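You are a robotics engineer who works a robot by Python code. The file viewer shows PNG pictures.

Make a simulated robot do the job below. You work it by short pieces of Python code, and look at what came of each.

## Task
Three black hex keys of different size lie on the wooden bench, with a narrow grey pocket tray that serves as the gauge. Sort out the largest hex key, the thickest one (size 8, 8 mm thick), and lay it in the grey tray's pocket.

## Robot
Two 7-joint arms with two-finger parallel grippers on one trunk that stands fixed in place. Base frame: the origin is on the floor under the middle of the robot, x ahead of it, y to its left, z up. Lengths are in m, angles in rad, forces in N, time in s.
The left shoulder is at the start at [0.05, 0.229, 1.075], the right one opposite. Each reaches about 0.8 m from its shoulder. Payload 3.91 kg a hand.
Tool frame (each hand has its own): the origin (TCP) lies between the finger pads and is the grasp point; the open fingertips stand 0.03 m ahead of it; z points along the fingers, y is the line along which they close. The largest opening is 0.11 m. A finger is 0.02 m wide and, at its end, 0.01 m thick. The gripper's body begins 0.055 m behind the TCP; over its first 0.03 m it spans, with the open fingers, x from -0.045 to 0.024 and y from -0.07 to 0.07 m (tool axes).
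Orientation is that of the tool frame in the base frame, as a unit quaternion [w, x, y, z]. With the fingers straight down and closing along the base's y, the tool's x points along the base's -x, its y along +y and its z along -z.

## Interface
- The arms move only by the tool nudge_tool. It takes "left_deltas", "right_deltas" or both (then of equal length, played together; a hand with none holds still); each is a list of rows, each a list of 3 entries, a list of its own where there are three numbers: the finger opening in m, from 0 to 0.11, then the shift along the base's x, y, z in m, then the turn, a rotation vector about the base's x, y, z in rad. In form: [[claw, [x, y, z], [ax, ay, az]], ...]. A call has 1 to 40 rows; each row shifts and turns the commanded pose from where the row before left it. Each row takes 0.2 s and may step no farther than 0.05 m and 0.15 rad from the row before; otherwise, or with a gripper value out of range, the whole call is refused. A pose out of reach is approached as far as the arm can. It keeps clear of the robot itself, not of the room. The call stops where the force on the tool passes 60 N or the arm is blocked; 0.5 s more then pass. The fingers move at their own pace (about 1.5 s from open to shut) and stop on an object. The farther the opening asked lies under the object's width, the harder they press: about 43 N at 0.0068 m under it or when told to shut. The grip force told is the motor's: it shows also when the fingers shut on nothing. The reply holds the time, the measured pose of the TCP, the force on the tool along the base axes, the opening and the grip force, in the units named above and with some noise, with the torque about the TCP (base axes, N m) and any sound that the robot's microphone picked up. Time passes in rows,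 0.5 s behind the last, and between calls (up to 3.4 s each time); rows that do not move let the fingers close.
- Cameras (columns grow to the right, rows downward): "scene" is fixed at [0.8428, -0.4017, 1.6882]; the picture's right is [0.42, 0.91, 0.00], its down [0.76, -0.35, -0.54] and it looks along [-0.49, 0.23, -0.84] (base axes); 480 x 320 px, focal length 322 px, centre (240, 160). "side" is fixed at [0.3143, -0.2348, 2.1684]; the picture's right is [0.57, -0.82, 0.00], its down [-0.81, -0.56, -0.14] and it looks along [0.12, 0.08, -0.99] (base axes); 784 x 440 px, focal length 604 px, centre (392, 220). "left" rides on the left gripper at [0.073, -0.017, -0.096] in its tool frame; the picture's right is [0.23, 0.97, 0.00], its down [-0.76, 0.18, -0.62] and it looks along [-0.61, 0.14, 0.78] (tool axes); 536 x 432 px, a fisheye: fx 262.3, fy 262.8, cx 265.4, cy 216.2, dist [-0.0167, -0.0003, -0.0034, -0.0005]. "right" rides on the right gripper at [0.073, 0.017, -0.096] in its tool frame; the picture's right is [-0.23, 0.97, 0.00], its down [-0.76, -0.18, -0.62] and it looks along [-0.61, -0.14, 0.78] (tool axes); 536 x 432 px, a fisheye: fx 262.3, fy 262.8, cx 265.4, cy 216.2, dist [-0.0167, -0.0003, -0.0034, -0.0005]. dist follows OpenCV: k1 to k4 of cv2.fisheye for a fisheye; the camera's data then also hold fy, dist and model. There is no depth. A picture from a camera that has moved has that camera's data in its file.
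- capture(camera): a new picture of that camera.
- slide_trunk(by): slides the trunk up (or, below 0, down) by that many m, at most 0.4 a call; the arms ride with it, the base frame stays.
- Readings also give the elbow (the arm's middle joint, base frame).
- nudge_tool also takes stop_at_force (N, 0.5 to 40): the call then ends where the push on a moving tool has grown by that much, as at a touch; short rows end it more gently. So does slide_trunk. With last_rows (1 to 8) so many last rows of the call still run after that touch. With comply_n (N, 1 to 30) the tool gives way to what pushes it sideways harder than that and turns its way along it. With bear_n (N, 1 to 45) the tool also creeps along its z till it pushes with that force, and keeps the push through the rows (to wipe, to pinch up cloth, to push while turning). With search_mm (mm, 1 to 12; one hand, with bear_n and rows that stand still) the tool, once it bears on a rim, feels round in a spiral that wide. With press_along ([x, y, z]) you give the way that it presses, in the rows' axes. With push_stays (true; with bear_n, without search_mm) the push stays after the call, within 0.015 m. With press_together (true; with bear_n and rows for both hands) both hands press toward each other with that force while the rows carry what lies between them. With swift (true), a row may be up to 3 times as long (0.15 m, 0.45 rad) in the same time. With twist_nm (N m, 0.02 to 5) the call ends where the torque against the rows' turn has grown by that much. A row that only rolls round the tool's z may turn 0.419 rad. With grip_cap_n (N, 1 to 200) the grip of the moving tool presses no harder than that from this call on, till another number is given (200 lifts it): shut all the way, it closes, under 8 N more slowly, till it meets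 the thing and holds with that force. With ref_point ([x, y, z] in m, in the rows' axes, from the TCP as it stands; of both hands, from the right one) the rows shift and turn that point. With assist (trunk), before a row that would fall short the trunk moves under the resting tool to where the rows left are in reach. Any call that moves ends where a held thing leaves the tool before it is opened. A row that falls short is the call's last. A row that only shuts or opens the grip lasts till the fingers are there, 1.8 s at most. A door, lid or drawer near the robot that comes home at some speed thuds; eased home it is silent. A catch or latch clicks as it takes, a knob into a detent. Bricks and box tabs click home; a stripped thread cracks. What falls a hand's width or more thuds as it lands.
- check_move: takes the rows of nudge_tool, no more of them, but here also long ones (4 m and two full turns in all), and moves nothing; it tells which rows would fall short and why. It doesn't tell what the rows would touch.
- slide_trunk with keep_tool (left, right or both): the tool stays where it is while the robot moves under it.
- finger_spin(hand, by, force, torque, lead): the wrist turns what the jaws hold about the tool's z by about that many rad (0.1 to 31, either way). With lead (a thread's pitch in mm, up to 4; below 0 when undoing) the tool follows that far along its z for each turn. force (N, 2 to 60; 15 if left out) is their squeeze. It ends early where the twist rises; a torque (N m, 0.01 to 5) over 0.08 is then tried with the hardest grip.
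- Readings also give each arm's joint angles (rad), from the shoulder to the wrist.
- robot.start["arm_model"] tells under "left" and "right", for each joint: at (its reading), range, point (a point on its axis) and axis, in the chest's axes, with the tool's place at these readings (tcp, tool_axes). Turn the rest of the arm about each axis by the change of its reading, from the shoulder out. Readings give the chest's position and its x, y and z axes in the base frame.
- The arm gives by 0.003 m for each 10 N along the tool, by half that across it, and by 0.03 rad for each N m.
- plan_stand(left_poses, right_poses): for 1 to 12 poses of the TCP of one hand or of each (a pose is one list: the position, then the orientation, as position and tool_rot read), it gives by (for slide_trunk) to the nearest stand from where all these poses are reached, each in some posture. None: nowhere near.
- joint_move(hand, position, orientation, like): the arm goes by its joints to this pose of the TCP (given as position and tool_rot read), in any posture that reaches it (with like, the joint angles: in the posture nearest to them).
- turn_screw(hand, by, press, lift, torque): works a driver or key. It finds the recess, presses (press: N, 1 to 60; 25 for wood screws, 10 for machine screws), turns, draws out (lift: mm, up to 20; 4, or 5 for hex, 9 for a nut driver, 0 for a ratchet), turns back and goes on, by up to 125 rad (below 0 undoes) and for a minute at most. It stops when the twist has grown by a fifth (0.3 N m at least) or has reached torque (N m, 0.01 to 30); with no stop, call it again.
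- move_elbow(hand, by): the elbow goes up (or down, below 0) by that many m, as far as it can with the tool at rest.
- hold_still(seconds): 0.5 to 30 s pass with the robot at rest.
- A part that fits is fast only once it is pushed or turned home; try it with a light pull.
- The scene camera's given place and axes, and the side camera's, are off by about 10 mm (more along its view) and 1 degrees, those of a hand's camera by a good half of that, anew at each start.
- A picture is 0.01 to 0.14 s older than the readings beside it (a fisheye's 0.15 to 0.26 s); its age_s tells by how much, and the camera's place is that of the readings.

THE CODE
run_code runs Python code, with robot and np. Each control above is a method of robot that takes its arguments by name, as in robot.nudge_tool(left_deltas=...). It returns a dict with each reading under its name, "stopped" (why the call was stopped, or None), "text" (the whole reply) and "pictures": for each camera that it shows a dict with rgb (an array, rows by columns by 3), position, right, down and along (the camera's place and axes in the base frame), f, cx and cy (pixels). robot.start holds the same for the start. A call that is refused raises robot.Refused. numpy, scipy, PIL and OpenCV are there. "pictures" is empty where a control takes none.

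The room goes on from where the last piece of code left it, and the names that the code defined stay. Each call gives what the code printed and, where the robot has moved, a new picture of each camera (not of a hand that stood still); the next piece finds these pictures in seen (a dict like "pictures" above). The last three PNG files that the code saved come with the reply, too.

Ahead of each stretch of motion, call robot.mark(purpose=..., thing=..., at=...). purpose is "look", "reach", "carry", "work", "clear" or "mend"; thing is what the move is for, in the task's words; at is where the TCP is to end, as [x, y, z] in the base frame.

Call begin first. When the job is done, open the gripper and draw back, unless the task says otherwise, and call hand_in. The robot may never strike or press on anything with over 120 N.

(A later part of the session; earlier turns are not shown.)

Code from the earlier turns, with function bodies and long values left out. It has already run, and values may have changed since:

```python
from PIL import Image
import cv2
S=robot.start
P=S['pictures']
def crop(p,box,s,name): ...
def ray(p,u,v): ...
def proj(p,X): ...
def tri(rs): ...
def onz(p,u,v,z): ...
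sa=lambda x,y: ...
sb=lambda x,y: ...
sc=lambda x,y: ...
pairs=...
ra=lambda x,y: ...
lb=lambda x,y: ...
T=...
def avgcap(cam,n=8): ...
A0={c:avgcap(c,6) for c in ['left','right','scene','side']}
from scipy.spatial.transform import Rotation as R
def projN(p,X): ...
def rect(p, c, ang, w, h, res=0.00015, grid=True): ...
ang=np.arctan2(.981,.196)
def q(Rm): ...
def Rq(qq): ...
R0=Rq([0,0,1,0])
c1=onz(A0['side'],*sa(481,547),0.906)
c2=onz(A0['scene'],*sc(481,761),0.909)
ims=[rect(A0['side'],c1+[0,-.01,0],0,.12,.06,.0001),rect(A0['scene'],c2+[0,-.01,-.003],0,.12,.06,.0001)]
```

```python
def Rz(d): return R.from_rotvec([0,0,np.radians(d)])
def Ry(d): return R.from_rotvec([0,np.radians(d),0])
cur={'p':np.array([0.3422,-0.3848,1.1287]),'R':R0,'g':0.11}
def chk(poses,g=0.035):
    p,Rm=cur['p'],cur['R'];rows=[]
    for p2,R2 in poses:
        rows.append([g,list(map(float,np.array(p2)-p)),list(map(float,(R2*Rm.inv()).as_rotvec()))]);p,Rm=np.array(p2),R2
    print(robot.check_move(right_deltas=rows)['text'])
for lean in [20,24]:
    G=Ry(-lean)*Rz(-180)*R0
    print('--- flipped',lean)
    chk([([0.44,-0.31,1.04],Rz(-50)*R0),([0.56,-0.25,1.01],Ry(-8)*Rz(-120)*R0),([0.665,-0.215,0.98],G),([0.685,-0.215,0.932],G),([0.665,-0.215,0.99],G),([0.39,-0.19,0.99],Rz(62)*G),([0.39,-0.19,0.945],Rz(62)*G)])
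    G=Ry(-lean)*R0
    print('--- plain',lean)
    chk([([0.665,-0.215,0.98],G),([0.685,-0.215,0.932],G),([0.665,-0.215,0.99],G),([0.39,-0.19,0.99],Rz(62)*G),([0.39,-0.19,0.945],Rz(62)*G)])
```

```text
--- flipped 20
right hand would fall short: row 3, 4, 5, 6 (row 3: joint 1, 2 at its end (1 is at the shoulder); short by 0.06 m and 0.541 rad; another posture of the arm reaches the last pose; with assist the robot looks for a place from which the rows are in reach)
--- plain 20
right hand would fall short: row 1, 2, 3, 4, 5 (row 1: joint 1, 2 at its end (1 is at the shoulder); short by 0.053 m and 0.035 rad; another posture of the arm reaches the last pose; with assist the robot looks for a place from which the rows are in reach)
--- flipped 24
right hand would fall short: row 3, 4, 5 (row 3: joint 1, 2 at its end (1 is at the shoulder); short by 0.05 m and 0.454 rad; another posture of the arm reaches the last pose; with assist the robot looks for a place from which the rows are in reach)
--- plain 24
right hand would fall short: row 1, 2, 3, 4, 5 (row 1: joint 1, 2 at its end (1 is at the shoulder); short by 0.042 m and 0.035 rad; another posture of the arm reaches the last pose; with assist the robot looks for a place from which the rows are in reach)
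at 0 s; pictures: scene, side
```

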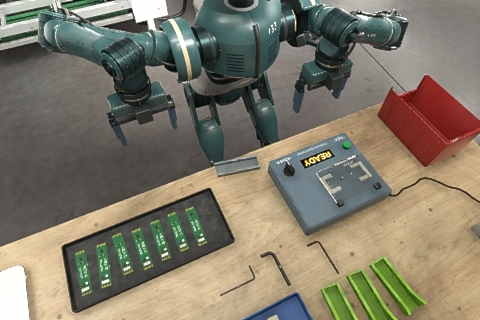

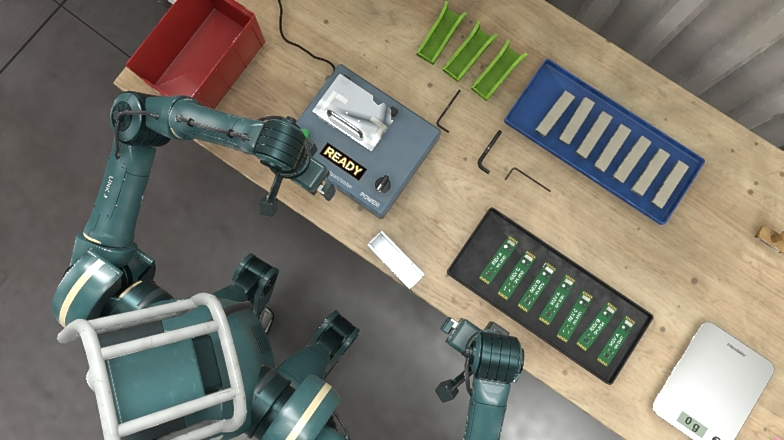

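```python
from scipy.optimize import least_squares
M=S['arm_model']['right']; at=np.array(M['at']); rng=np.array(M['range']); chest=np.array([0,0,1.0745])
def fk(qj,full=False):
    Rm=np.eye(3);t=np.zeros(3);pts=[]
    for i in range(7):
        a=np.array(M['axis'][i]);a/=np.linalg.norm(a);p=np.array(M['point'][i])
        pts.append(Rm@p+t+chest)
        Ri=R.from_rotvec(a*(qj[i]-at[i])).as_matrix()
        t=t+Rm@(p-Ri@p);Rm=Rm@Ri
    out=Rm@np.array(M['tcp'])+t+chest,R.from_matrix(Rm@np.array(M['tool_axes']).T)
    return out+(pts,) if full else out
def ik(p,Rt,q0,ez=None,w=0.002):
    def f(x):
        a,b,pts=fk(x,True)
        r=[(a-p),0.2*(b*Rt.inv()).as_rotvec(),w*(x-q0)]
        if ez is not None: r.append([0.1*(pts[3][2]-ez)])
        return np.concatenate(r)
    s=least_squares(f,np.clip(q0,rng[:,0]+.01,rng[:,1]-.01),bounds=(rng[:,0],rng[:,1]))
    return s.x,np.linalg.norm(s.fun[:6]),fk(s.x,True)[2][3]
G=Ry(-22)*Rz(-180)*R0
seq=[([0.44,-0.31,1.04],Rz(-50)*R0),([0.56,-0.25,1.01],Ry(-8)*Rz(-120)*R0),([0.665,-0.215,0.98],G),([0.685,-0.215,0.932],G),([0.665,-0.215,0.99],G),([0.53,-0.2,0.99],Rz(30)*G),([0.39,-0.19,0.99],Rz(62)*G),([0.39,-0.19,0.945],Rz(62)*G)]
for q3 in [-1.0,2.0]:
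  for ez in [1.08,1.14]:
    qq=np.array([1.3,1.1,q3,1.5,-1.2,1.7,-1.8]);print(q3,ez)
    for p,Rt in seq:
        qq,e,el=ik(np.array(p),Rt,qq,ez);print(qq,round(e,4),el)
```

```text
-1.0 1.08
[ 1.6731  1.0087 -1.2042  1.7244 -1.437   2.0071 -1.5133] 0.0003 [ 0.2293 -0.4814  1.1002]
[ 1.5623  0.666  -1.1452  1.3596 -1.7618  1.869  -0.4075] 0.0 [ 0.3051 -0.4062  1.0807]
[ 1.5645  0.4599 -1.2477  1.0336 -1.9408  1.5112  0.5279] 0.0 [ 0.3362 -0.3496  1.0792]
[ 1.5762  0.4217 -1.4462  0.9146 -1.8264  1.3356  0.5015] 0.0 [ 0.341  -0.3378  1.0786]
[ 1.5706  0.4502 -1.2185  1.0219 -1.9551  1.5372  0.5169] 0.0 [ 0.3373 -0.347   1.0815]
[ 1.5657  0.8357 -1.2733  1.72   -1.6641  1.5018  0.351 ] 0.0 [ 0.2721 -0.4461  1.0793]
[ 1.56    1.1075 -1.2243  2.1677 -1.3819  1.4666  0.004 ] 0.0 [ 0.2054 -0.4979  1.0797]
[ 1.5797  1.1461 -1.4098  2.2054 -1.4608  1.3207 -0.016 ] 0.0 [ 0.1957 -0.5033  1.0791]
-1.0 1.14
[ 1.9287  1.0344 -1.543   1.7233 -1.3311  1.8715 -1.5411] 0.0 [ 0.2143 -0.4852  1.1366]
[ 1.8401  0.7092 -1.6019  1.3596 -1.4854  1.6437 -0.3954] 0.0 [ 0.2895 -0.4157  1.1401]
[ 1.8126  0.4745 -1.7629  1.0337 -1.5486  1.2856  0.568 ] 0.0 [ 0.3273 -0.3532  1.1391]
[ 1.817   0.3862 -2.0123  0.9148 -1.3609  1.1041  0.5073] 0.0 [ 0.3372 -0.329   1.138 ]
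[ 1.8206  0.4703 -1.7442  1.0218 -1.5512  1.309   0.5593] 0.0 [ 0.3273 -0.3519  1.1418]
[ 1.8861  0.8533 -1.7049  1.72   -1.4807  1.2821  0.3513] 0.0 [ 0.2588 -0.4495  1.1399]
[ 2.0346  1.1232 -1.77    2.1677 -1.2646  1.2592 -0.0495] 0.0 [ 0.1875 -0.5     1.139 ]
[ 2.0618  1.1223 -1.9591  2.2053 -1.349   1.114  -0.0528] 0.0 [ 0.1868 -0.5003  1.1391]
2.0 1.08
[ 2.5593 -0.4014  2.4348  1.7115  0.6781  1.2561 -3.002 ] 0.0038 [ 0.2224 -0.1198  1.3087]
[ 2.3171 -0.4014  2.464   1.3437  0.834   1.2007 -1.5828] 0.0024 [ 0.2736 -0.1194  1.2602]
[ 2.0516 -0.4014  2.3244  1.0117  1.0586  1.0471 -0.433 ] 0.0024 [ 0.3144 -0.1213  1.197 ]
[ 1.8594 -0.4014  2.1348  0.8931  1.2361  1.0608 -0.4279] 0.002 [ 0.3329 -0.1234  1.1474]
[ 2.0582 -0.4014  2.3055  0.9976  1.0628  1.0746 -0.426 ] 0.0026 [ 0.3135 -0.1215  1.199 ]
[ 2.4234 -0.4014  2.5656  1.6237  1.1692  1.0924 -1.3521] 0.0268 [ 0.2532 -0.1179  1.2816]
[ 2.6557 -0.4014  2.5656  2.1071  1.1678  1.2552 -2.1955] 0.0402 [ 0.2    -0.1179  1.3228]
[ 2.5294 -0.4014  2.5656  2.1437  1.297   1.2047 -2.3288] 0.0409 [ 0.2301 -0.1179  1.3019]
2.0 1.14
[ 2.5664 -0.395   2.4433  1.7146  0.6718  1.2494 -3.002 ] 0.0028 [ 0.2212 -0.1216  1.3104]
[ 2.3223 -0.4014  2.4702  1.3492  0.83    1.1944 -1.5819] 0.0016 [ 0.2727 -0.1193  1.2612]
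[ 2.062  -0.4014  2.3421  1.0233  1.0461  1.0338 -0.4336] 0.0012 [ 0.3131 -0.121   1.1995]
[ 1.8795 -0.4014  2.1768  0.9115  1.2044  1.0363 -0.4303] 0.0003 [ 0.3314 -0.123   1.1523]
[ 2.0694 -0.4014  2.325   1.0099  1.0489  1.0603 -0.4266] 0.0013 [ 0.3121 -0.1213  1.2017]
[ 2.4245 -0.4014  2.5656  1.625   1.1696  1.0922 -1.3532] 0.0267 [ 0.2529 -0.1179  1.2818]
[ 2.657  -0.4014  2.5656  2.1081  1.1676  1.2548 -2.1958] 0.0401 [ 0.1997 -0.1179  1.323 ]
[ 2.5309 -0.4014  2.5656  2.1447  1.2965  1.2043 -2.3289] 0.0409 [ 0.2298 -0.1179  1.3022]
at 0 s; pictures: none, as the robot has not moved
```

```python
W1=np.array([0.445,-0.30,1.02]);RW1=Rz(-60)*R0
q1,e,el=ik(W1,RW1,np.array([1.8,1.03,-1.4,1.72,-1.35,1.9,-1.4]),1.115);print(q1,e,el)
for s in np.linspace(0,1,11):
    p,Rm,pts=fk(at+(q1-at)*s,True);print(round(s,1),p,Rm.as_matrix()[:,2],pts[3])
```

```text
[ 1.7799  1.0162 -1.4121  1.7417 -1.3979  1.8813 -1.333 ] 2.295550177541741e-06 [ 0.2254 -0.4821  1.1151]
0.0 [ 0.3422 -0.3851  1.1289] [ 0.0001  0.0001 -1.    ] [ 0.075  -0.4941  1.2345]
0.1 [ 0.3304 -0.422   1.1138] [ 0.0285  0.0693 -0.9972] [ 0.0514 -0.5112  1.2044]
0.2 [ 0.324  -0.4456  1.0906] [ 0.0472  0.145  -0.9883] [ 0.0393 -0.5244  1.1701]
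0.3 [ 0.3256 -0.4552  1.0636] [ 0.0538  0.2187 -0.9743] [ 0.0394 -0.5335  1.1352]
0.4 [ 0.3355 -0.4513  1.0374] [ 0.047   0.2806 -0.9587] [ 0.0512 -0.5383  1.1035]
0.5 [ 0.352  -0.4358  1.0159] [ 0.028   0.3211 -0.9466] [ 0.073  -0.5388  1.0785]
0.6 [ 0.3725 -0.4116  1.0016] [ 0.0015  0.3317 -0.9434] [ 0.1023 -0.535   1.0629]
0.7 [ 0.3938 -0.3822  0.9955] [-0.0241  0.3063 -0.9516] [ 0.1358 -0.5271  1.0585]
0.8 [ 0.4138 -0.3513  0.9972] [-0.0385  0.2417 -0.9696] [ 0.1699 -0.5155  1.0661]
0.9 [ 0.4309 -0.3228  1.0056] [-0.0323  0.1381 -0.9899] [ 0.2009 -0.5003  1.0854]
1.0 [ 0.445 -0.3    1.02 ] [-0.  0. -1.] [ 0.2254 -0.4821  1.1151]
at 0 s; pictures: none, as the robot has not moved
```

```python
W1=np.array([0.445,-0.295,1.03]);RW1=Rz(-60)*R0
q1,e,el=ik(W1,RW1,q1,1.125);print(q1,e,el)
robot.mark(purpose='reach',thing='largest hex key',at=[0.685,-0.215,0.932])
r=robot.joint_move(hand='right',position=W1.tolist(),orientation=q(RW1),like=q1.tolist())
print(r['text'])
A1=avgcap('right',6)
crop(A1,(0,0,536,330),3,'a.png')
Image.fromarray(rect(A1,(0.398,-0.18,0.913),ang,.17,.075,.00012)).save('b.png')
```

```text
[ 1.8333  1.     -1.4519  1.7303 -1.3687  1.8807 -1.3239] 1.0196928132361545e-06 [ 0.2273 -0.4791  1.1247]
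t: 4.4
left_position: [0.4156, 0.0361, 1.124]
left_tool_rot: [0.0, -0.001, 1.0, -0.001]
left_contact_force: [-0.4, 0.0, 0.0]
left_moment: [0.03, -0.03, 0.0]
left_grip_width: 0.1103
left_finger_force: 0.1
left_joint angles: [1.906, 0.267, -1.23, 1.478, 1.883, -2.009, 1.34]
left_elbow: [0.3355, 0.2918, 1.1821]
right_position: [0.446, -0.2945, 1.0308]
right_tool_rot: [0.0, 0.499, 0.866, 0.0]
right_contact_force: [0.4, -0.7, 0.2]
right_moment: [-0.02, -0.04, 0.02]
right_grip_width: 0.11
right_finger_force: 0.0
right_joint angles: [1.792, 0.997, -1.398, 1.73, -1.386, 1.902, -1.323]
right_elbow: [0.2303, -0.4745, 1.1218]
trunk travel left (down, up): [-0.295, 0.208]
chest position: [0.0004, -0.0002, 1.0742]
chest axes: [[1.0, 0.0, -0.0002], [0.0, 1.0, -0.0001], [0.0002, 0.0001, 1.0]]
at 4 s; pictures: scene, right, side, a.png, b.png
```

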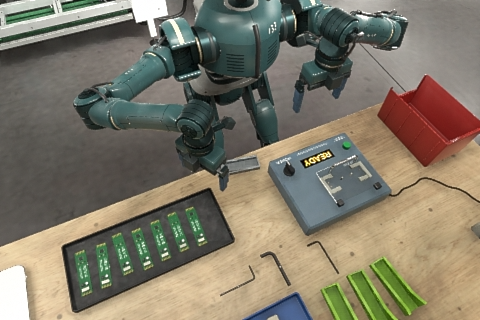

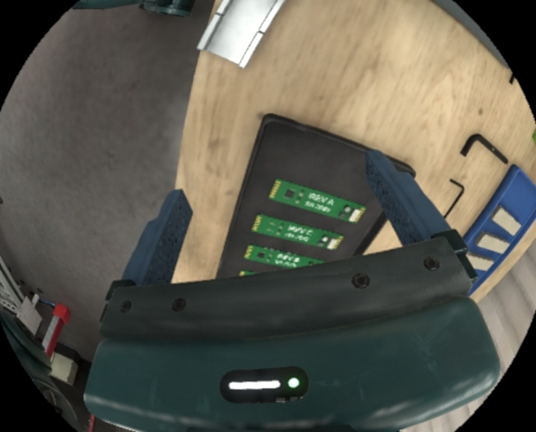

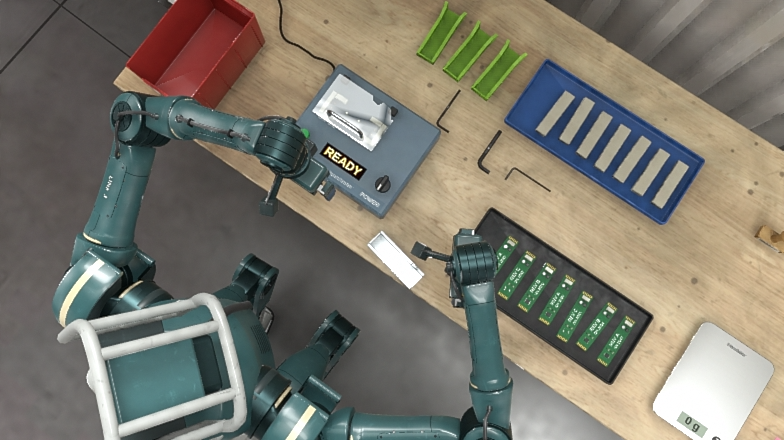

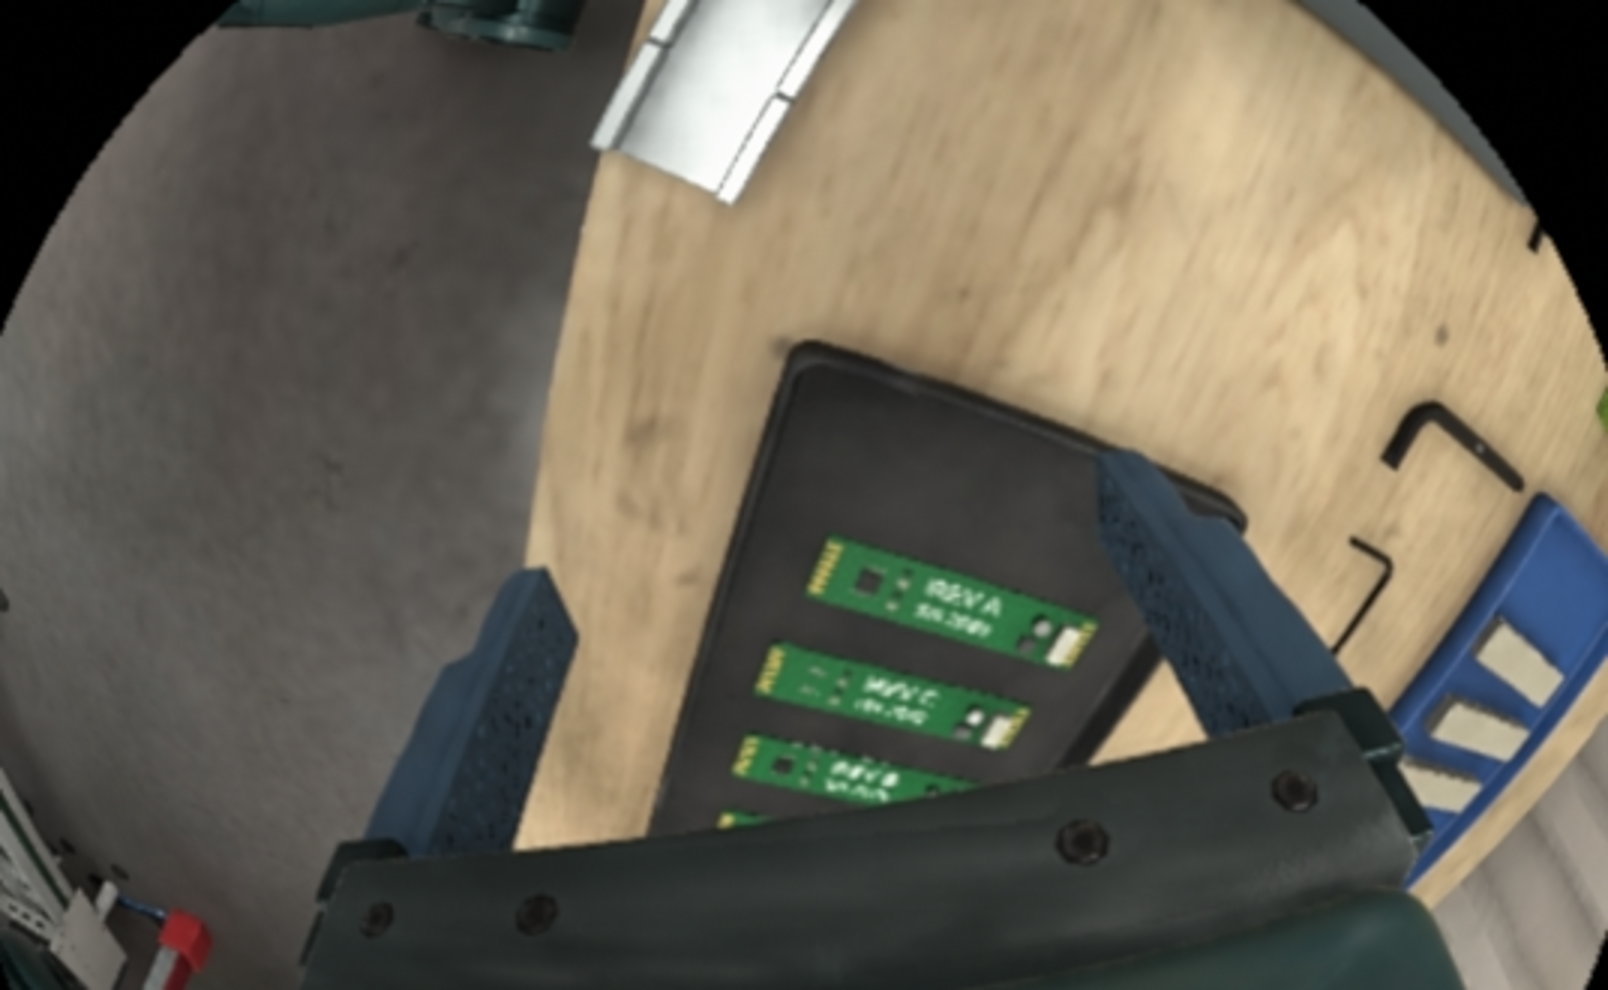

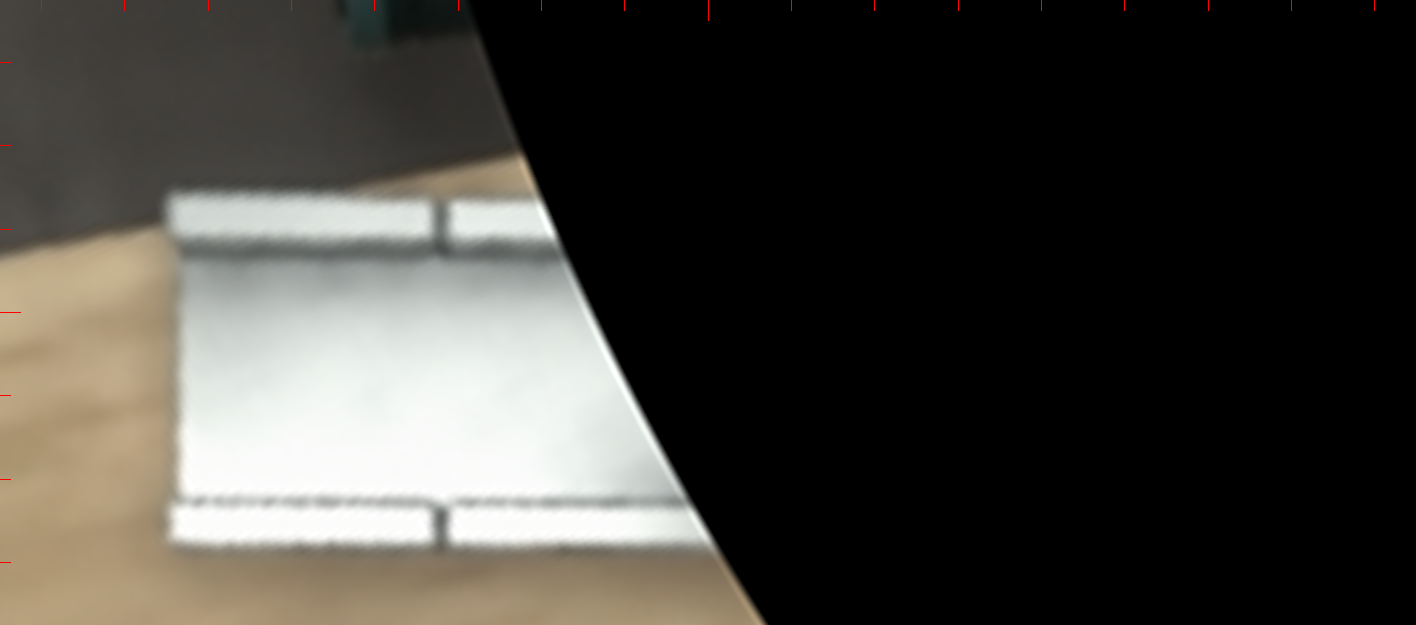

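```python
t3=lambda x,y:(x/3-.5,y/3-.5)
for z in [0.905,0.91]:
    print(onz(A1,*t3(1480,447),z),onz(A1,*t3(1441,334),z-.008))
print(tri([ray(A1,*t3(731,204)),ray(A0['right'],*ra(162,402))]))
print(tri([ray(A1,*t3(591,146)),ray(A0['right'],*ra(192,156))]))
print(tri([ray(A1,*t3(686,579)),ray(A0['right'],*t3(863,472))]))
print(tri([ray(A1,*t3(869,581)),ray(A0['right'],*t3(929,576))]))
cur={'p':W1.copy(),'R':RW1,'g':0.11}
G=Ry(-23)*Rz(-180)*R0
chk([([0.675,-0.215,0.98],G),([0.685,-0.215,0.932],G),([0.665,-0.215,0.99],G),([0.39,-0.19,0.99],Rz(62)*G),([0.39,-0.19,0.945],Rz(62)*G)])
```

```text
[ 0.7056 -0.2113  0.905 ] [ 0.6602 -0.1842  0.897 ]
[ 0.6992 -0.2115  0.91  ] [ 0.655  -0.1851  0.902 ]
(array([ 0.4113, -0.2472,  0.9168]), [0.0013, 0.0013])
(array([ 0.3704, -0.2394,  0.9139]), [0.0021, 0.0021])
(array([ 0.4281, -0.3748,  0.9012]), [0.0007, 0.0007])
(array([ 0.4866, -0.3533,  0.908 ]), [0.0007, 0.0007])
every row is in reach
at 4 s; pictures: scene, side
```

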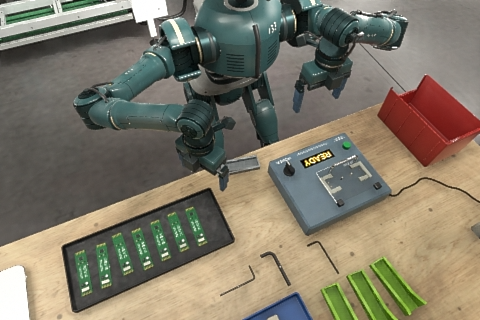

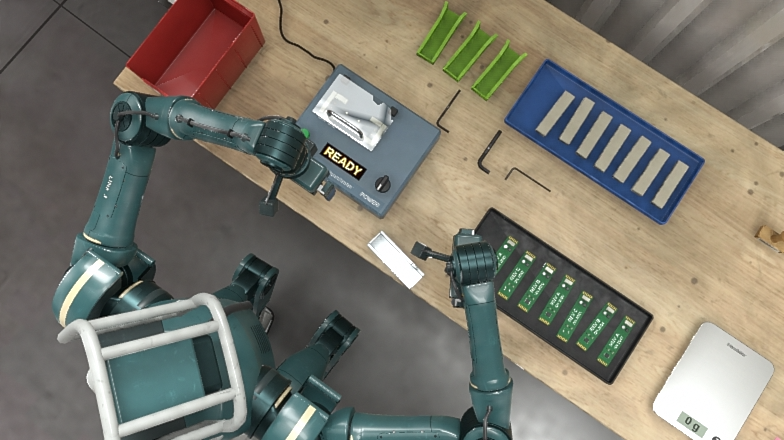

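```python
def rows_to(p2,R2,g2,n,ease=True,st=None):
    st=st or cur
    p2=np.array(p2,float);dp=p2-st['p'];rv=(R2*st['R'].inv()).as_rotvec()
    s=np.linspace(0,1,n+1)
    if ease: s=0.4*s+0.6*(s*s*(3-2*s))
    rows=[[float(g2),(dp*d).tolist(),(rv*d).tolist()] for d in np.diff(s)]
    return rows,{'p':p2,'R':R2,'g':g2}
def show(r):
    print(r['stopped'],[ (k,r[k]) for k in ['t','right_position','right_tool_rot','right_contact_force','right_moment','right_grip_width','right_finger_force','right_joint angles']])
    for l in r['text'].split('\n'):
        if not l.startswith(('left_','right_','chest','trunk','t:')): print(l)
G=Ry(-20)*Rz(-180)*R0
rows,nxt=rows_to([0.666,-0.212,0.97],G,0.032,20)
rows2,_=rows_to([0.68,-0.212,0.933],G,0.032,4,st=nxt)
c=robot.check_move(right_deltas=rows+rows2)['text'];print(c)
if 'every row' in c:
    robot.mark(purpose='reach',thing='largest hex key',at=[0.68,-0.212,0.933])
    r=robot.nudge_tool(right_deltas=rows);cur=nxt;show(r)
    A2=avgcap('right',6)
    crop(A2,(0,0,536,330),3,'a.png')
    Image.fromarray(rect(A2,(0.70,-0.222,0.905),0,.14,.08,.0001)).save('b.png')
```

```text
every row is in reach
None [('t', 8.8), ('right_position', [0.6664, -0.2108, 0.968]), ('right_tool_rot', [-0.002, 0.985, 0.001, 0.173]), ('right_contact_force', [-0.4, -0.4, 0.5]), ('right_moment', [0.0, -0.01, 0.02]), ('right_grip_width', 0.032), ('right_finger_force', 0.0), ('right_joint angles', [1.665, 0.45, -1.492, 0.981, -1.74, 1.415, 0.534])]
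right joints allow a turn about the tool's z of: [2.443, -3.491]
at 9 s; pictures: scene, right, side, a.png, b.png
```

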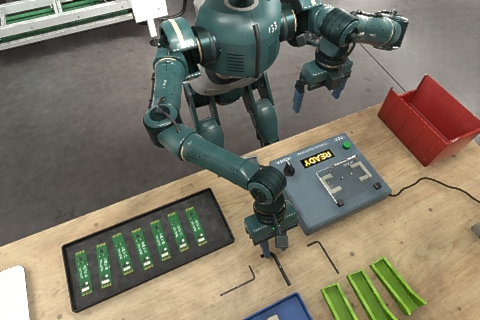

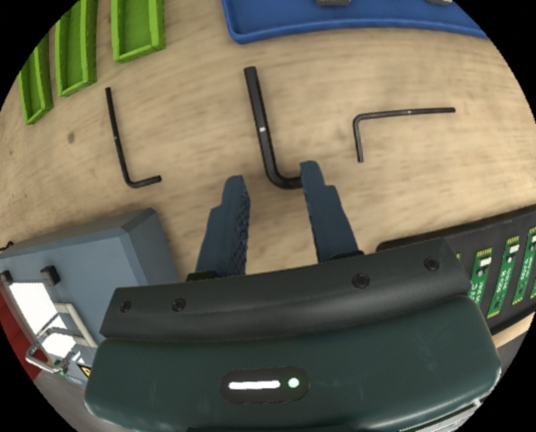

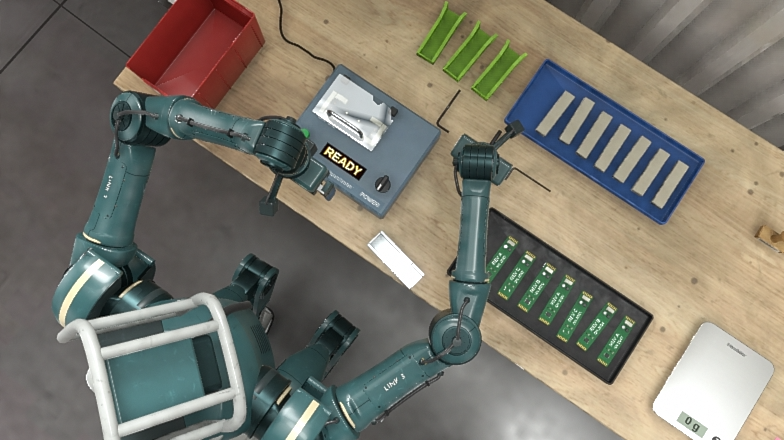

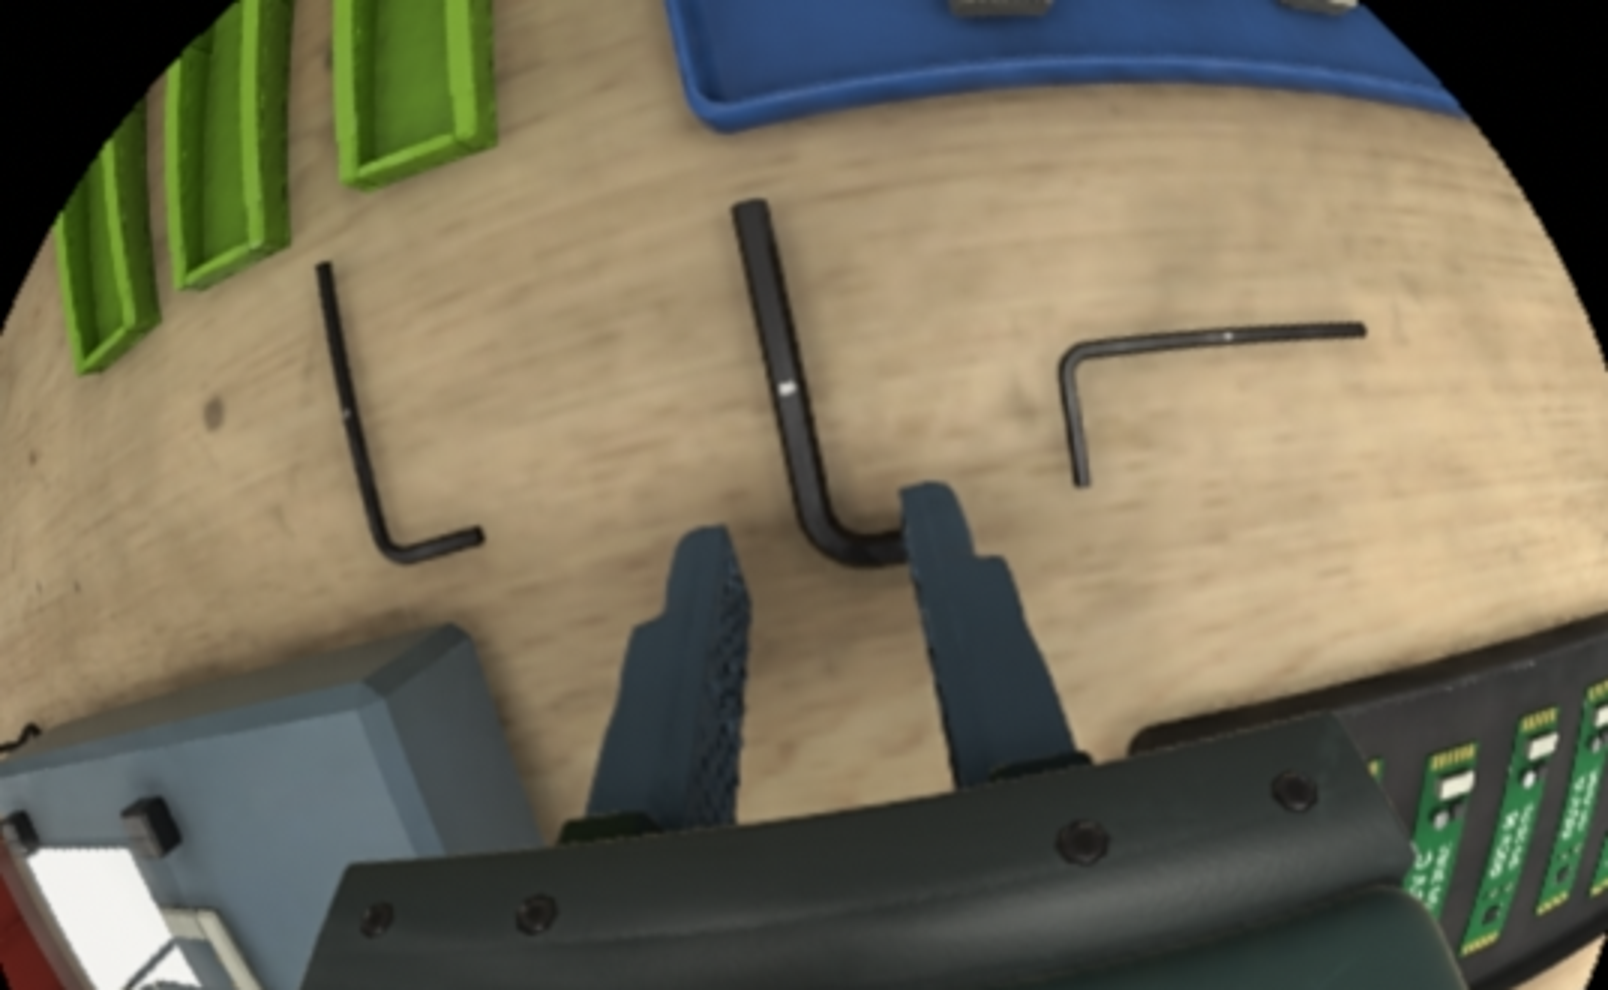

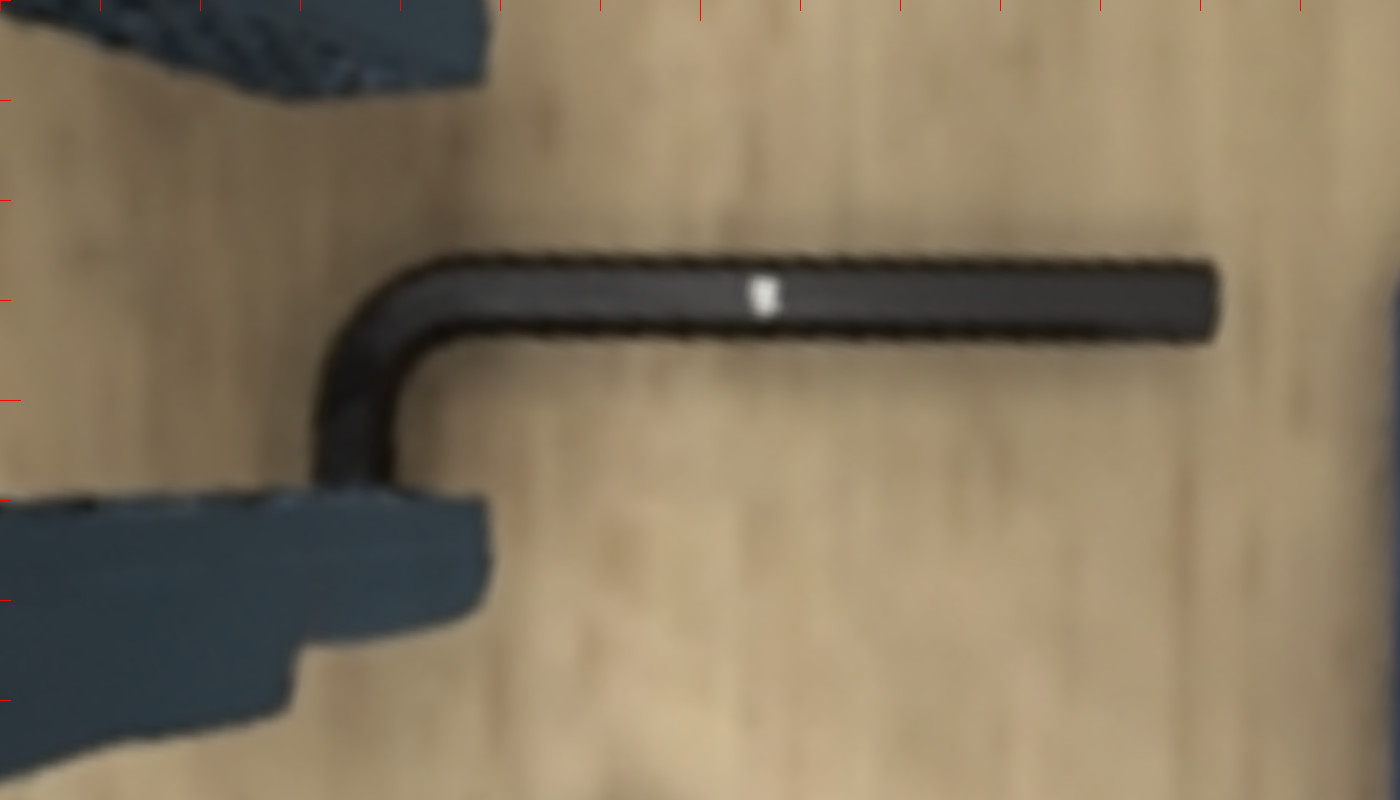

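```python
views={'r0':(A0['right'],'right'),'r1':(A1,'right'),'r2':(A2,'right'),'l':(A0['left'],'left'),'side':(A0['side'],'side'),'scene':(A0['scene'],'scene')}
obs=[]
for k,(a,b) in pairs.items():
    obs.append(('side',k,a))
    if not k.startswith('tray'): obs.append(('scene',k,b))
s14=lambda x,y:(205+x/14-.5,145+y/14-.5)
for k,v in {'trayA':(770,300),'trayB':(718,140),'trayC':(135,255),'trayD':(180,425)}.items(): obs.append(('scene',k,s14(*v)))
for k,(a,b) in T.items(): obs+= [('r0','tray'+k,a),('l','tray'+k,b)]
def add(v,d):
    for k,x in d.items(): obs.append((v,k,t3(*x)))
add('r0',{'kn3':(1052,455),'kn4':(863,472),'chip1':(929,576),'chip3':(741,607),'kn5':(1418,428),'kn6':(445,538)})
add('r1',{'kn3':(782,346),'kn4':(686,579),'chip1':(869,581),'chip3':(783,765),'trayC':(591,146),'trayD':(731,204),'dot':(1480,447),'knot':(1441,334),'smshort':(1352,540),'bigtip':(1520,487),'bigshort':(1389,464),'midshort':(1533,250)})
add('r2',{'dot':(787,387),'bigtip':(749,203),'smshort':(1082,486),'smtip':(1365,330),'midshort':(482,536),'midtip':(324,263),'knot2':(213,412)})
add('l',{'kn3':(166,267),'kn5':(570,321),'chip1':(88,360),'kn7':(1145,433),'smtip':(146,651)})
add('scene',{'chip1':(574,641),'chip3':(470,681),'kn6':(288,674),'kn7':(1055,398)})
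fobs=[(.11,1,-1,t3(543,568)),(.11,-1,-1,t3(578,638)),(.11,1,1,t3(1098,457)),(.11,-1,1,t3(1100,535)),(.032,1,-1,t3(722,526)),(.032,-1,-1,t3(751,603)),(.032,1,1,t3(901,490))]
# camera in the tool frame
Rt=Rq(S['right_tool_rot']);p0=P['right']
camT=dict(p0);camT['position']=np.array([0.073,0.017,-0.096])
for k in ['right','down','along']: camT[k]=Rt.inv().apply(p0[k])
print({k:camT[k] for k in ['right','down','along']},Rt.inv().apply(A0['right']['position']-S['right_position']))
def corr(p,c):
    B=np.array([p['right'],p['down'],p['along']]).T
    B2=B@R.from_rotvec(c[3:]).as_matrix();o=dict(p)
    o['position']=p['position']+B@c[:3];o['right'],o['down'],o['along']=B2.T
    return o
cams=['right','left','side','scene'];sig={'right':(.003,.006),'left':(.003,.006),'side':(.008,.012),'scene':(.008,.012)}
hts={'dot':.008,'bigtip':.004,'bigshort':.004,'midtip':.0025,'midshort':.0025,'smtip':.002,'smshort':.002}
def BA():
    names=sorted({o[1] for o in obs})
    X0=[tri([ray(views[v][0],*uv) for v,k,uv in obs if k==n])[0] for n in names]
    def f(x):
        C={c:x[6*i:6*i+6] for i,c in enumerate(cams)};zb,zr,fw,fz=x[24:28];X=dict(zip(names,x[28:].reshape(-1,3)))
        V={v:corr(p,C[c]) for v,(p,c) in views.items()}
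        r=[(proj(V[v],X[k])-uv)/0.6 for v,k,uv in obs]
        ct=corr(camT,C['right'])
        r+=[(proj(ct,[sx*fw,sy*g/2,fz])-uv)/0.8 for g,sx,sy,uv in fobs]
        r+=[[(fz-.03)/.002,(fw-.01)/.003]]
        for c in cams: r+=[C[c][:3]/sig[c][0],C[c][3:]/sig[c][1]]
        for n in names:
            if n.startswith('kn'): r.append([(X[n][2]-zb)/.0003])
            elif n.startswith('tray'): r.append([(X[n][2]-zr)/.0003])
            elif n in hts: r.append([(X[n][2]-zb-hts[n])/.0007])
        return np.concatenate(r)
    s=least_squares(f,np.concatenate([np.zeros(24),[.9,.913,.01,.03],np.ravel(X0)]),loss='soft_l1',x_scale=.001)
    x=s.x;sd=np.sqrt(np.diag(np.linalg.inv(s.jac.T@s.jac)))
    C={c:x[6*i:6*i+6] for i,c in enumerate(cams)};X=dict(zip(names,x[28:].reshape(-1,3)))
    print(C,'\nzb,zr,fw,fz',x[24:28],sd[24:28],'rms',np.sqrt(np.mean(s.fun**2)))
    for i,o in enumerate(obs+fobs):
        e=s.fun[2*i:2*i+2]
        if np.abs(e).max()>1.8: print('  res',o[:3],e)
    for n in names: print(n,X[n])
    return C,X,x[24:28]
C,X,par=BA()
```

```text
{'right': array([-0.2245,  0.9744,  0.0006]), 'down': array([-0.762 , -0.1752, -0.6235]), 'along': array([-0.6075, -0.1405,  0.7818])} [ 0.0729  0.0163 -0.0971]
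{'right': array([-0.0044,  0.0024, -0.0042,  0.0181, -0.0002,  0.0025]), 'left': array([ 0.002 ,  0.0061, -0.0014,  0.0003,  0.0047,  0.0002]), 'side': array([ 0.    ,  0.0006,  0.0018,  0.0028, -0.0034,  0.0084]), 'scene': array([ 0.0021, -0.0001, -0.0252,  0.0084,  0.0243, -0.0004])} 
zb,zr,fw,fz [0.8947 0.9102 0.009  0.0295] [0.0022 0.0022 0.0002 0.0017] rms 0.6277905684917617
  res (0.032, 1, -1) [ 2.0576 -0.2347]
  res (0.032, 1, 1) [-2.6195  0.5176]
bigshort [ 0.6655 -0.2388  0.8986]
bigtip [ 0.7578 -0.2083  0.8987]
chip1 [ 0.4839 -0.3556  0.9016]
chip3 [ 0.4808 -0.4516  0.9009]
dot [ 0.71   -0.2077  0.9023]
kn3 [ 0.4325 -0.2865  0.8947]
kn4 [ 0.4235 -0.3773  0.8947]
kn5 [ 0.4466 -0.0545  0.8947]
kn6 [ 0.4044 -0.5937  0.8947]
kn7 [0.4339 0.2136 0.8947]
knot [ 0.6629 -0.1796  0.8946]
knot2 [ 0.7599 -0.0234  0.8947]
midshort [ 0.6927 -0.1176  0.8972]
midtip [ 0.7859 -0.0849  0.8973]
smshort [ 0.6729 -0.2749  0.8962]
smtip [ 0.7058 -0.3694  0.8969]
trayA [ 0.4322 -0.12    0.9103]
trayB [ 0.3902 -0.1115  0.9102]
trayC [ 0.3645 -0.2375  0.9102]
trayD [ 0.4067 -0.2458  0.9102]
at 9 s; pictures: none, as the robot has not moved
```

```python
def BA(verbose=True):
    names=sorted({o[1] for o in obs})
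    X0=[tri([ray(views[v][0],*uv) for v,k,uv in obs if k==n])[0] for n in names]
    def f(x):
        C={c:x[6*i:6*i+6] for i,c in enumerate(cams)};zb,zr,fw,fz,go=x[24:29];X=dict(zip(names,x[29:].reshape(-1,3)))
        V={v:corr(p,C[c]) for v,(p,c) in views.items()}
        r=[(proj(V[v],X[k])-uv)/0.6 for v,k,uv in obs]
        ct=corr(camT,C['right'])
        r+=[(proj(ct,[sx*fw,sy*(g+go)/2,fz])-uv)/0.8 for g,sx,sy,uv in fobs]
        r+=[[(fz-.03)/.002,(fw-.01)/.003,go/.004]]
        for c in cams: r+=[C[c][:3]/sig[c][0],C[c][3:]/sig[c][1]]
        for n in names:
            if n.startswith('kn'): r.append([(X[n][2]-zb)/.0003])
            elif n.startswith('tray'): r.append([(X[n][2]-zr)/.0003])
            elif n in hts: r.append([(X[n][2]-zb-hts[n])/.0007])
        return np.concatenate(r)
    s=least_squares(f,np.concatenate([np.zeros(24),[.9,.913,.01,.03,0],np.ravel(X0)]),loss='soft_l1',x_scale=.001)
    x=s.x;sd=np.sqrt(np.diag(np.linalg.inv(s.jac.T@s.jac)))
    C={c:x[6*i:6*i+6] for i,c in enumerate(cams)};X=dict(zip(names,x[29:].reshape(-1,3)))
    print(C,'\nzb,zr,fw,fz,go',x[24:29],sd[24:29],'rms',np.sqrt(np.mean(s.fun**2)))
    for i,o in enumerate(obs+fobs):
        e=s.fun[2*i:2*i+2]
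        if np.abs(e).max()>1.8: print('  res',o[:3],e)
    for n in names: print(n,X[n])
    return C,X,x[24:29]
C,X,par=BA()
A2c=corr(A2,C['right']);A1c=corr(A1,C['right'])
zb=par[0]
Image.fromarray(np.vstack([rect(p,(0.71,-0.22,zb+.004),0,.13,.055,.0001) for p in [A2c,corr(A0['side'],C['side'])]])).save('b.png')
```

```text
{'right': array([-0.0047,  0.002 , -0.0061,  0.0148,  0.    ,  0.0042]), 'left': array([ 0.0028,  0.0072, -0.0021, -0.    ,  0.0034,  0.0012]), 'side': array([-0.0006,  0.0006, -0.0004,  0.0033, -0.0032,  0.0099]), 'scene': array([ 0.0023, -0.0008, -0.0272,  0.0085,  0.0246,  0.0008])} 
zb,zr,fw,fz,go [0.8959 0.9114 0.0091 0.03   0.0019] [0.0022 0.0022 0.0002 0.0017 0.0008] rms 0.5880635130579996
bigshort [ 0.6658 -0.2385  0.8998]
bigtip [ 0.7582 -0.2084  0.9   ]
chip1 [ 0.4838 -0.3554  0.9028]
chip3 [ 0.4806 -0.4516  0.9023]
dot [ 0.7104 -0.2076  0.9035]
kn3 [ 0.4323 -0.2861  0.896 ]
kn4 [ 0.4232 -0.3771  0.8959]
kn5 [ 0.4469 -0.054   0.8959]
kn6 [ 0.404  -0.5938  0.8959]
kn7 [0.4346 0.2142 0.8959]
knot [ 0.6632 -0.1793  0.8959]
knot2 [ 0.7605 -0.0233  0.8959]
midshort [ 0.6931 -0.1173  0.8984]
midtip [ 0.7865 -0.085   0.8986]
smshort [ 0.6731 -0.275   0.8975]
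smtip [ 0.7059 -0.3696  0.8982]
trayA [ 0.4325 -0.1194  0.9114]
trayB [ 0.3903 -0.1109  0.9114]
trayC [ 0.3643 -0.237   0.9113]
trayD [ 0.4066 -0.2452  0.9114]
at 9 s; pictures: b.png
```

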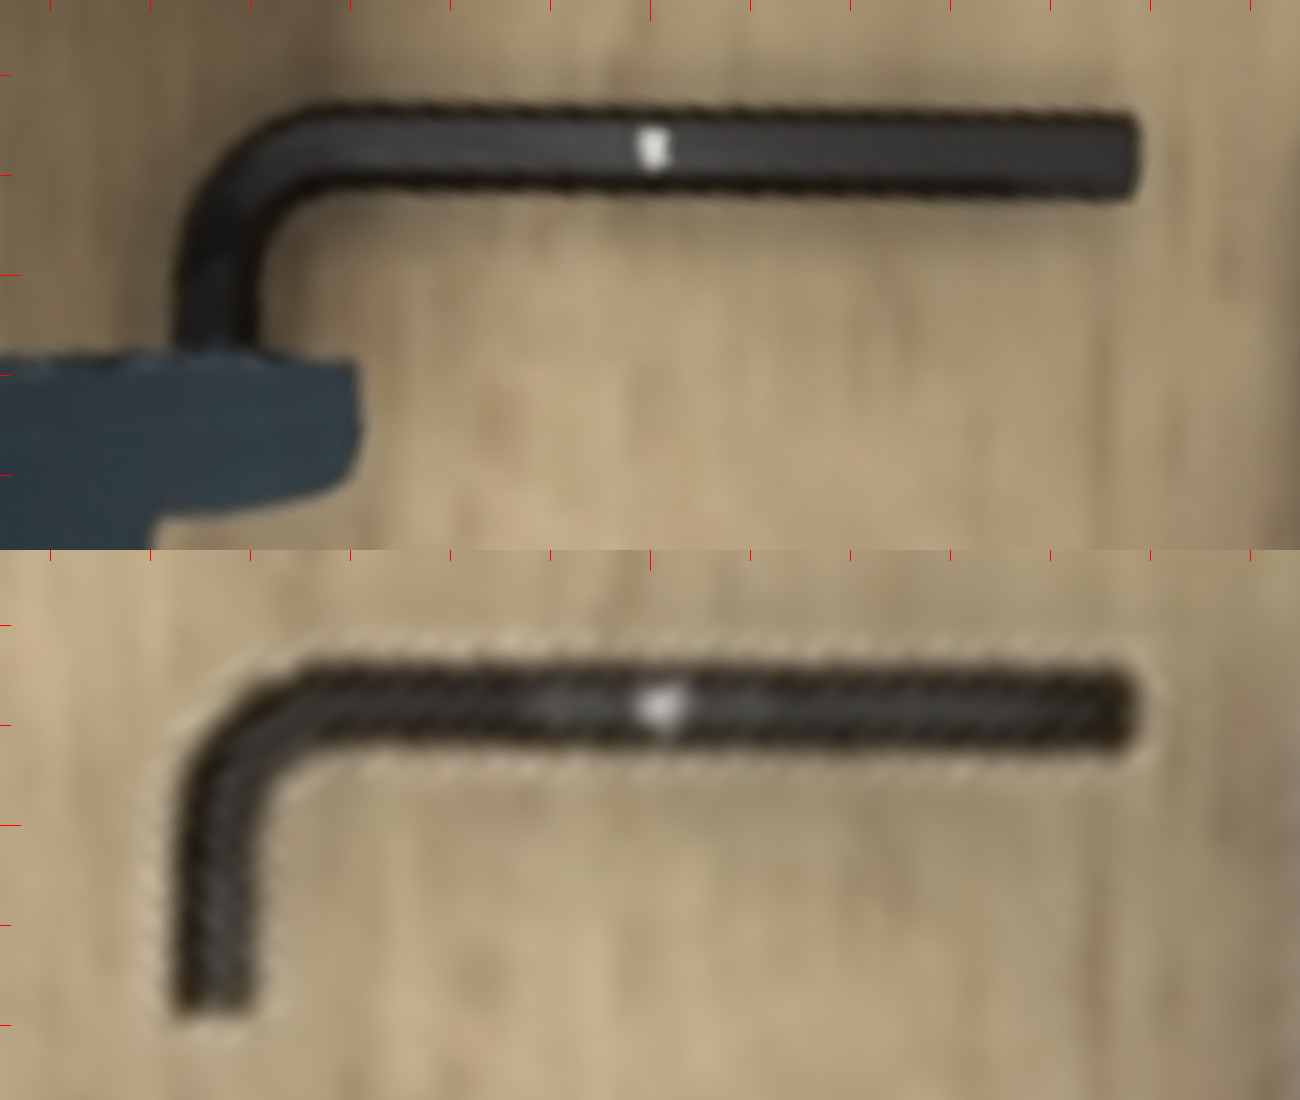

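```python
def meas(n=5):
    rs=[robot.capture(camera='scene') for _ in range(n)]
    if 'right_position' not in rs[0]: return None
    ps=np.array([r['right_position'] for r in rs])
    return ps.mean(0),R.concatenate([Rq(r['right_tool_rot']) for r in rs]).mean(),ps.std(0)
m=meas();print(m)
cur['p']=m[0] if m else np.array(r['right_position'])
G=Rz(-0.7)*Ry(-20)*Rz(-180)*R0
rows,n1=rows_to([0.689,-0.2073,0.936],G,0.026,6)
down=[[0.026,[0,0,-0.001],[0,0,0]]]*14
c=robot.check_move(right_deltas=rows+down)['text'];print(c)
if 'every row' in c:
    robot.mark(purpose='reach',thing='largest hex key',at=[0.689,-0.2073,0.928])
    r=robot.nudge_tool(right_deltas=rows+down+[[0.026,[0,0,0.001],[0,0,0]]],stop_at_force=3,last_rows=1);show(r)
    cur=n1;cur['p']=np.array(r['right_position'])
    A3=avgcap('right',5)
    crop(A3,(0,0,536,330),3,'a.png')
```

```text
None
every row is in reach
None [('t', 13.4), ('right_position', [0.6881, -0.2089, 0.9326]), ('right_tool_rot', [0.0, 0.985, -0.008, 0.172]), ('right_contact_force', [-0.8, -0.1, 0.6]), ('right_moment', [0.0, -0.02, -0.01]), ('right_grip_width', 0.026), ('right_finger_force', 0.1), ('right_joint angles', [1.606, 0.365, -1.504, 0.817, -1.756, 1.342, 0.478])]
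right joints allow a turn about the tool's z of: [2.443, -3.491]
a touch in row 16; it went on from row 21
at 13 s; pictures: scene, right, side, a.png
```

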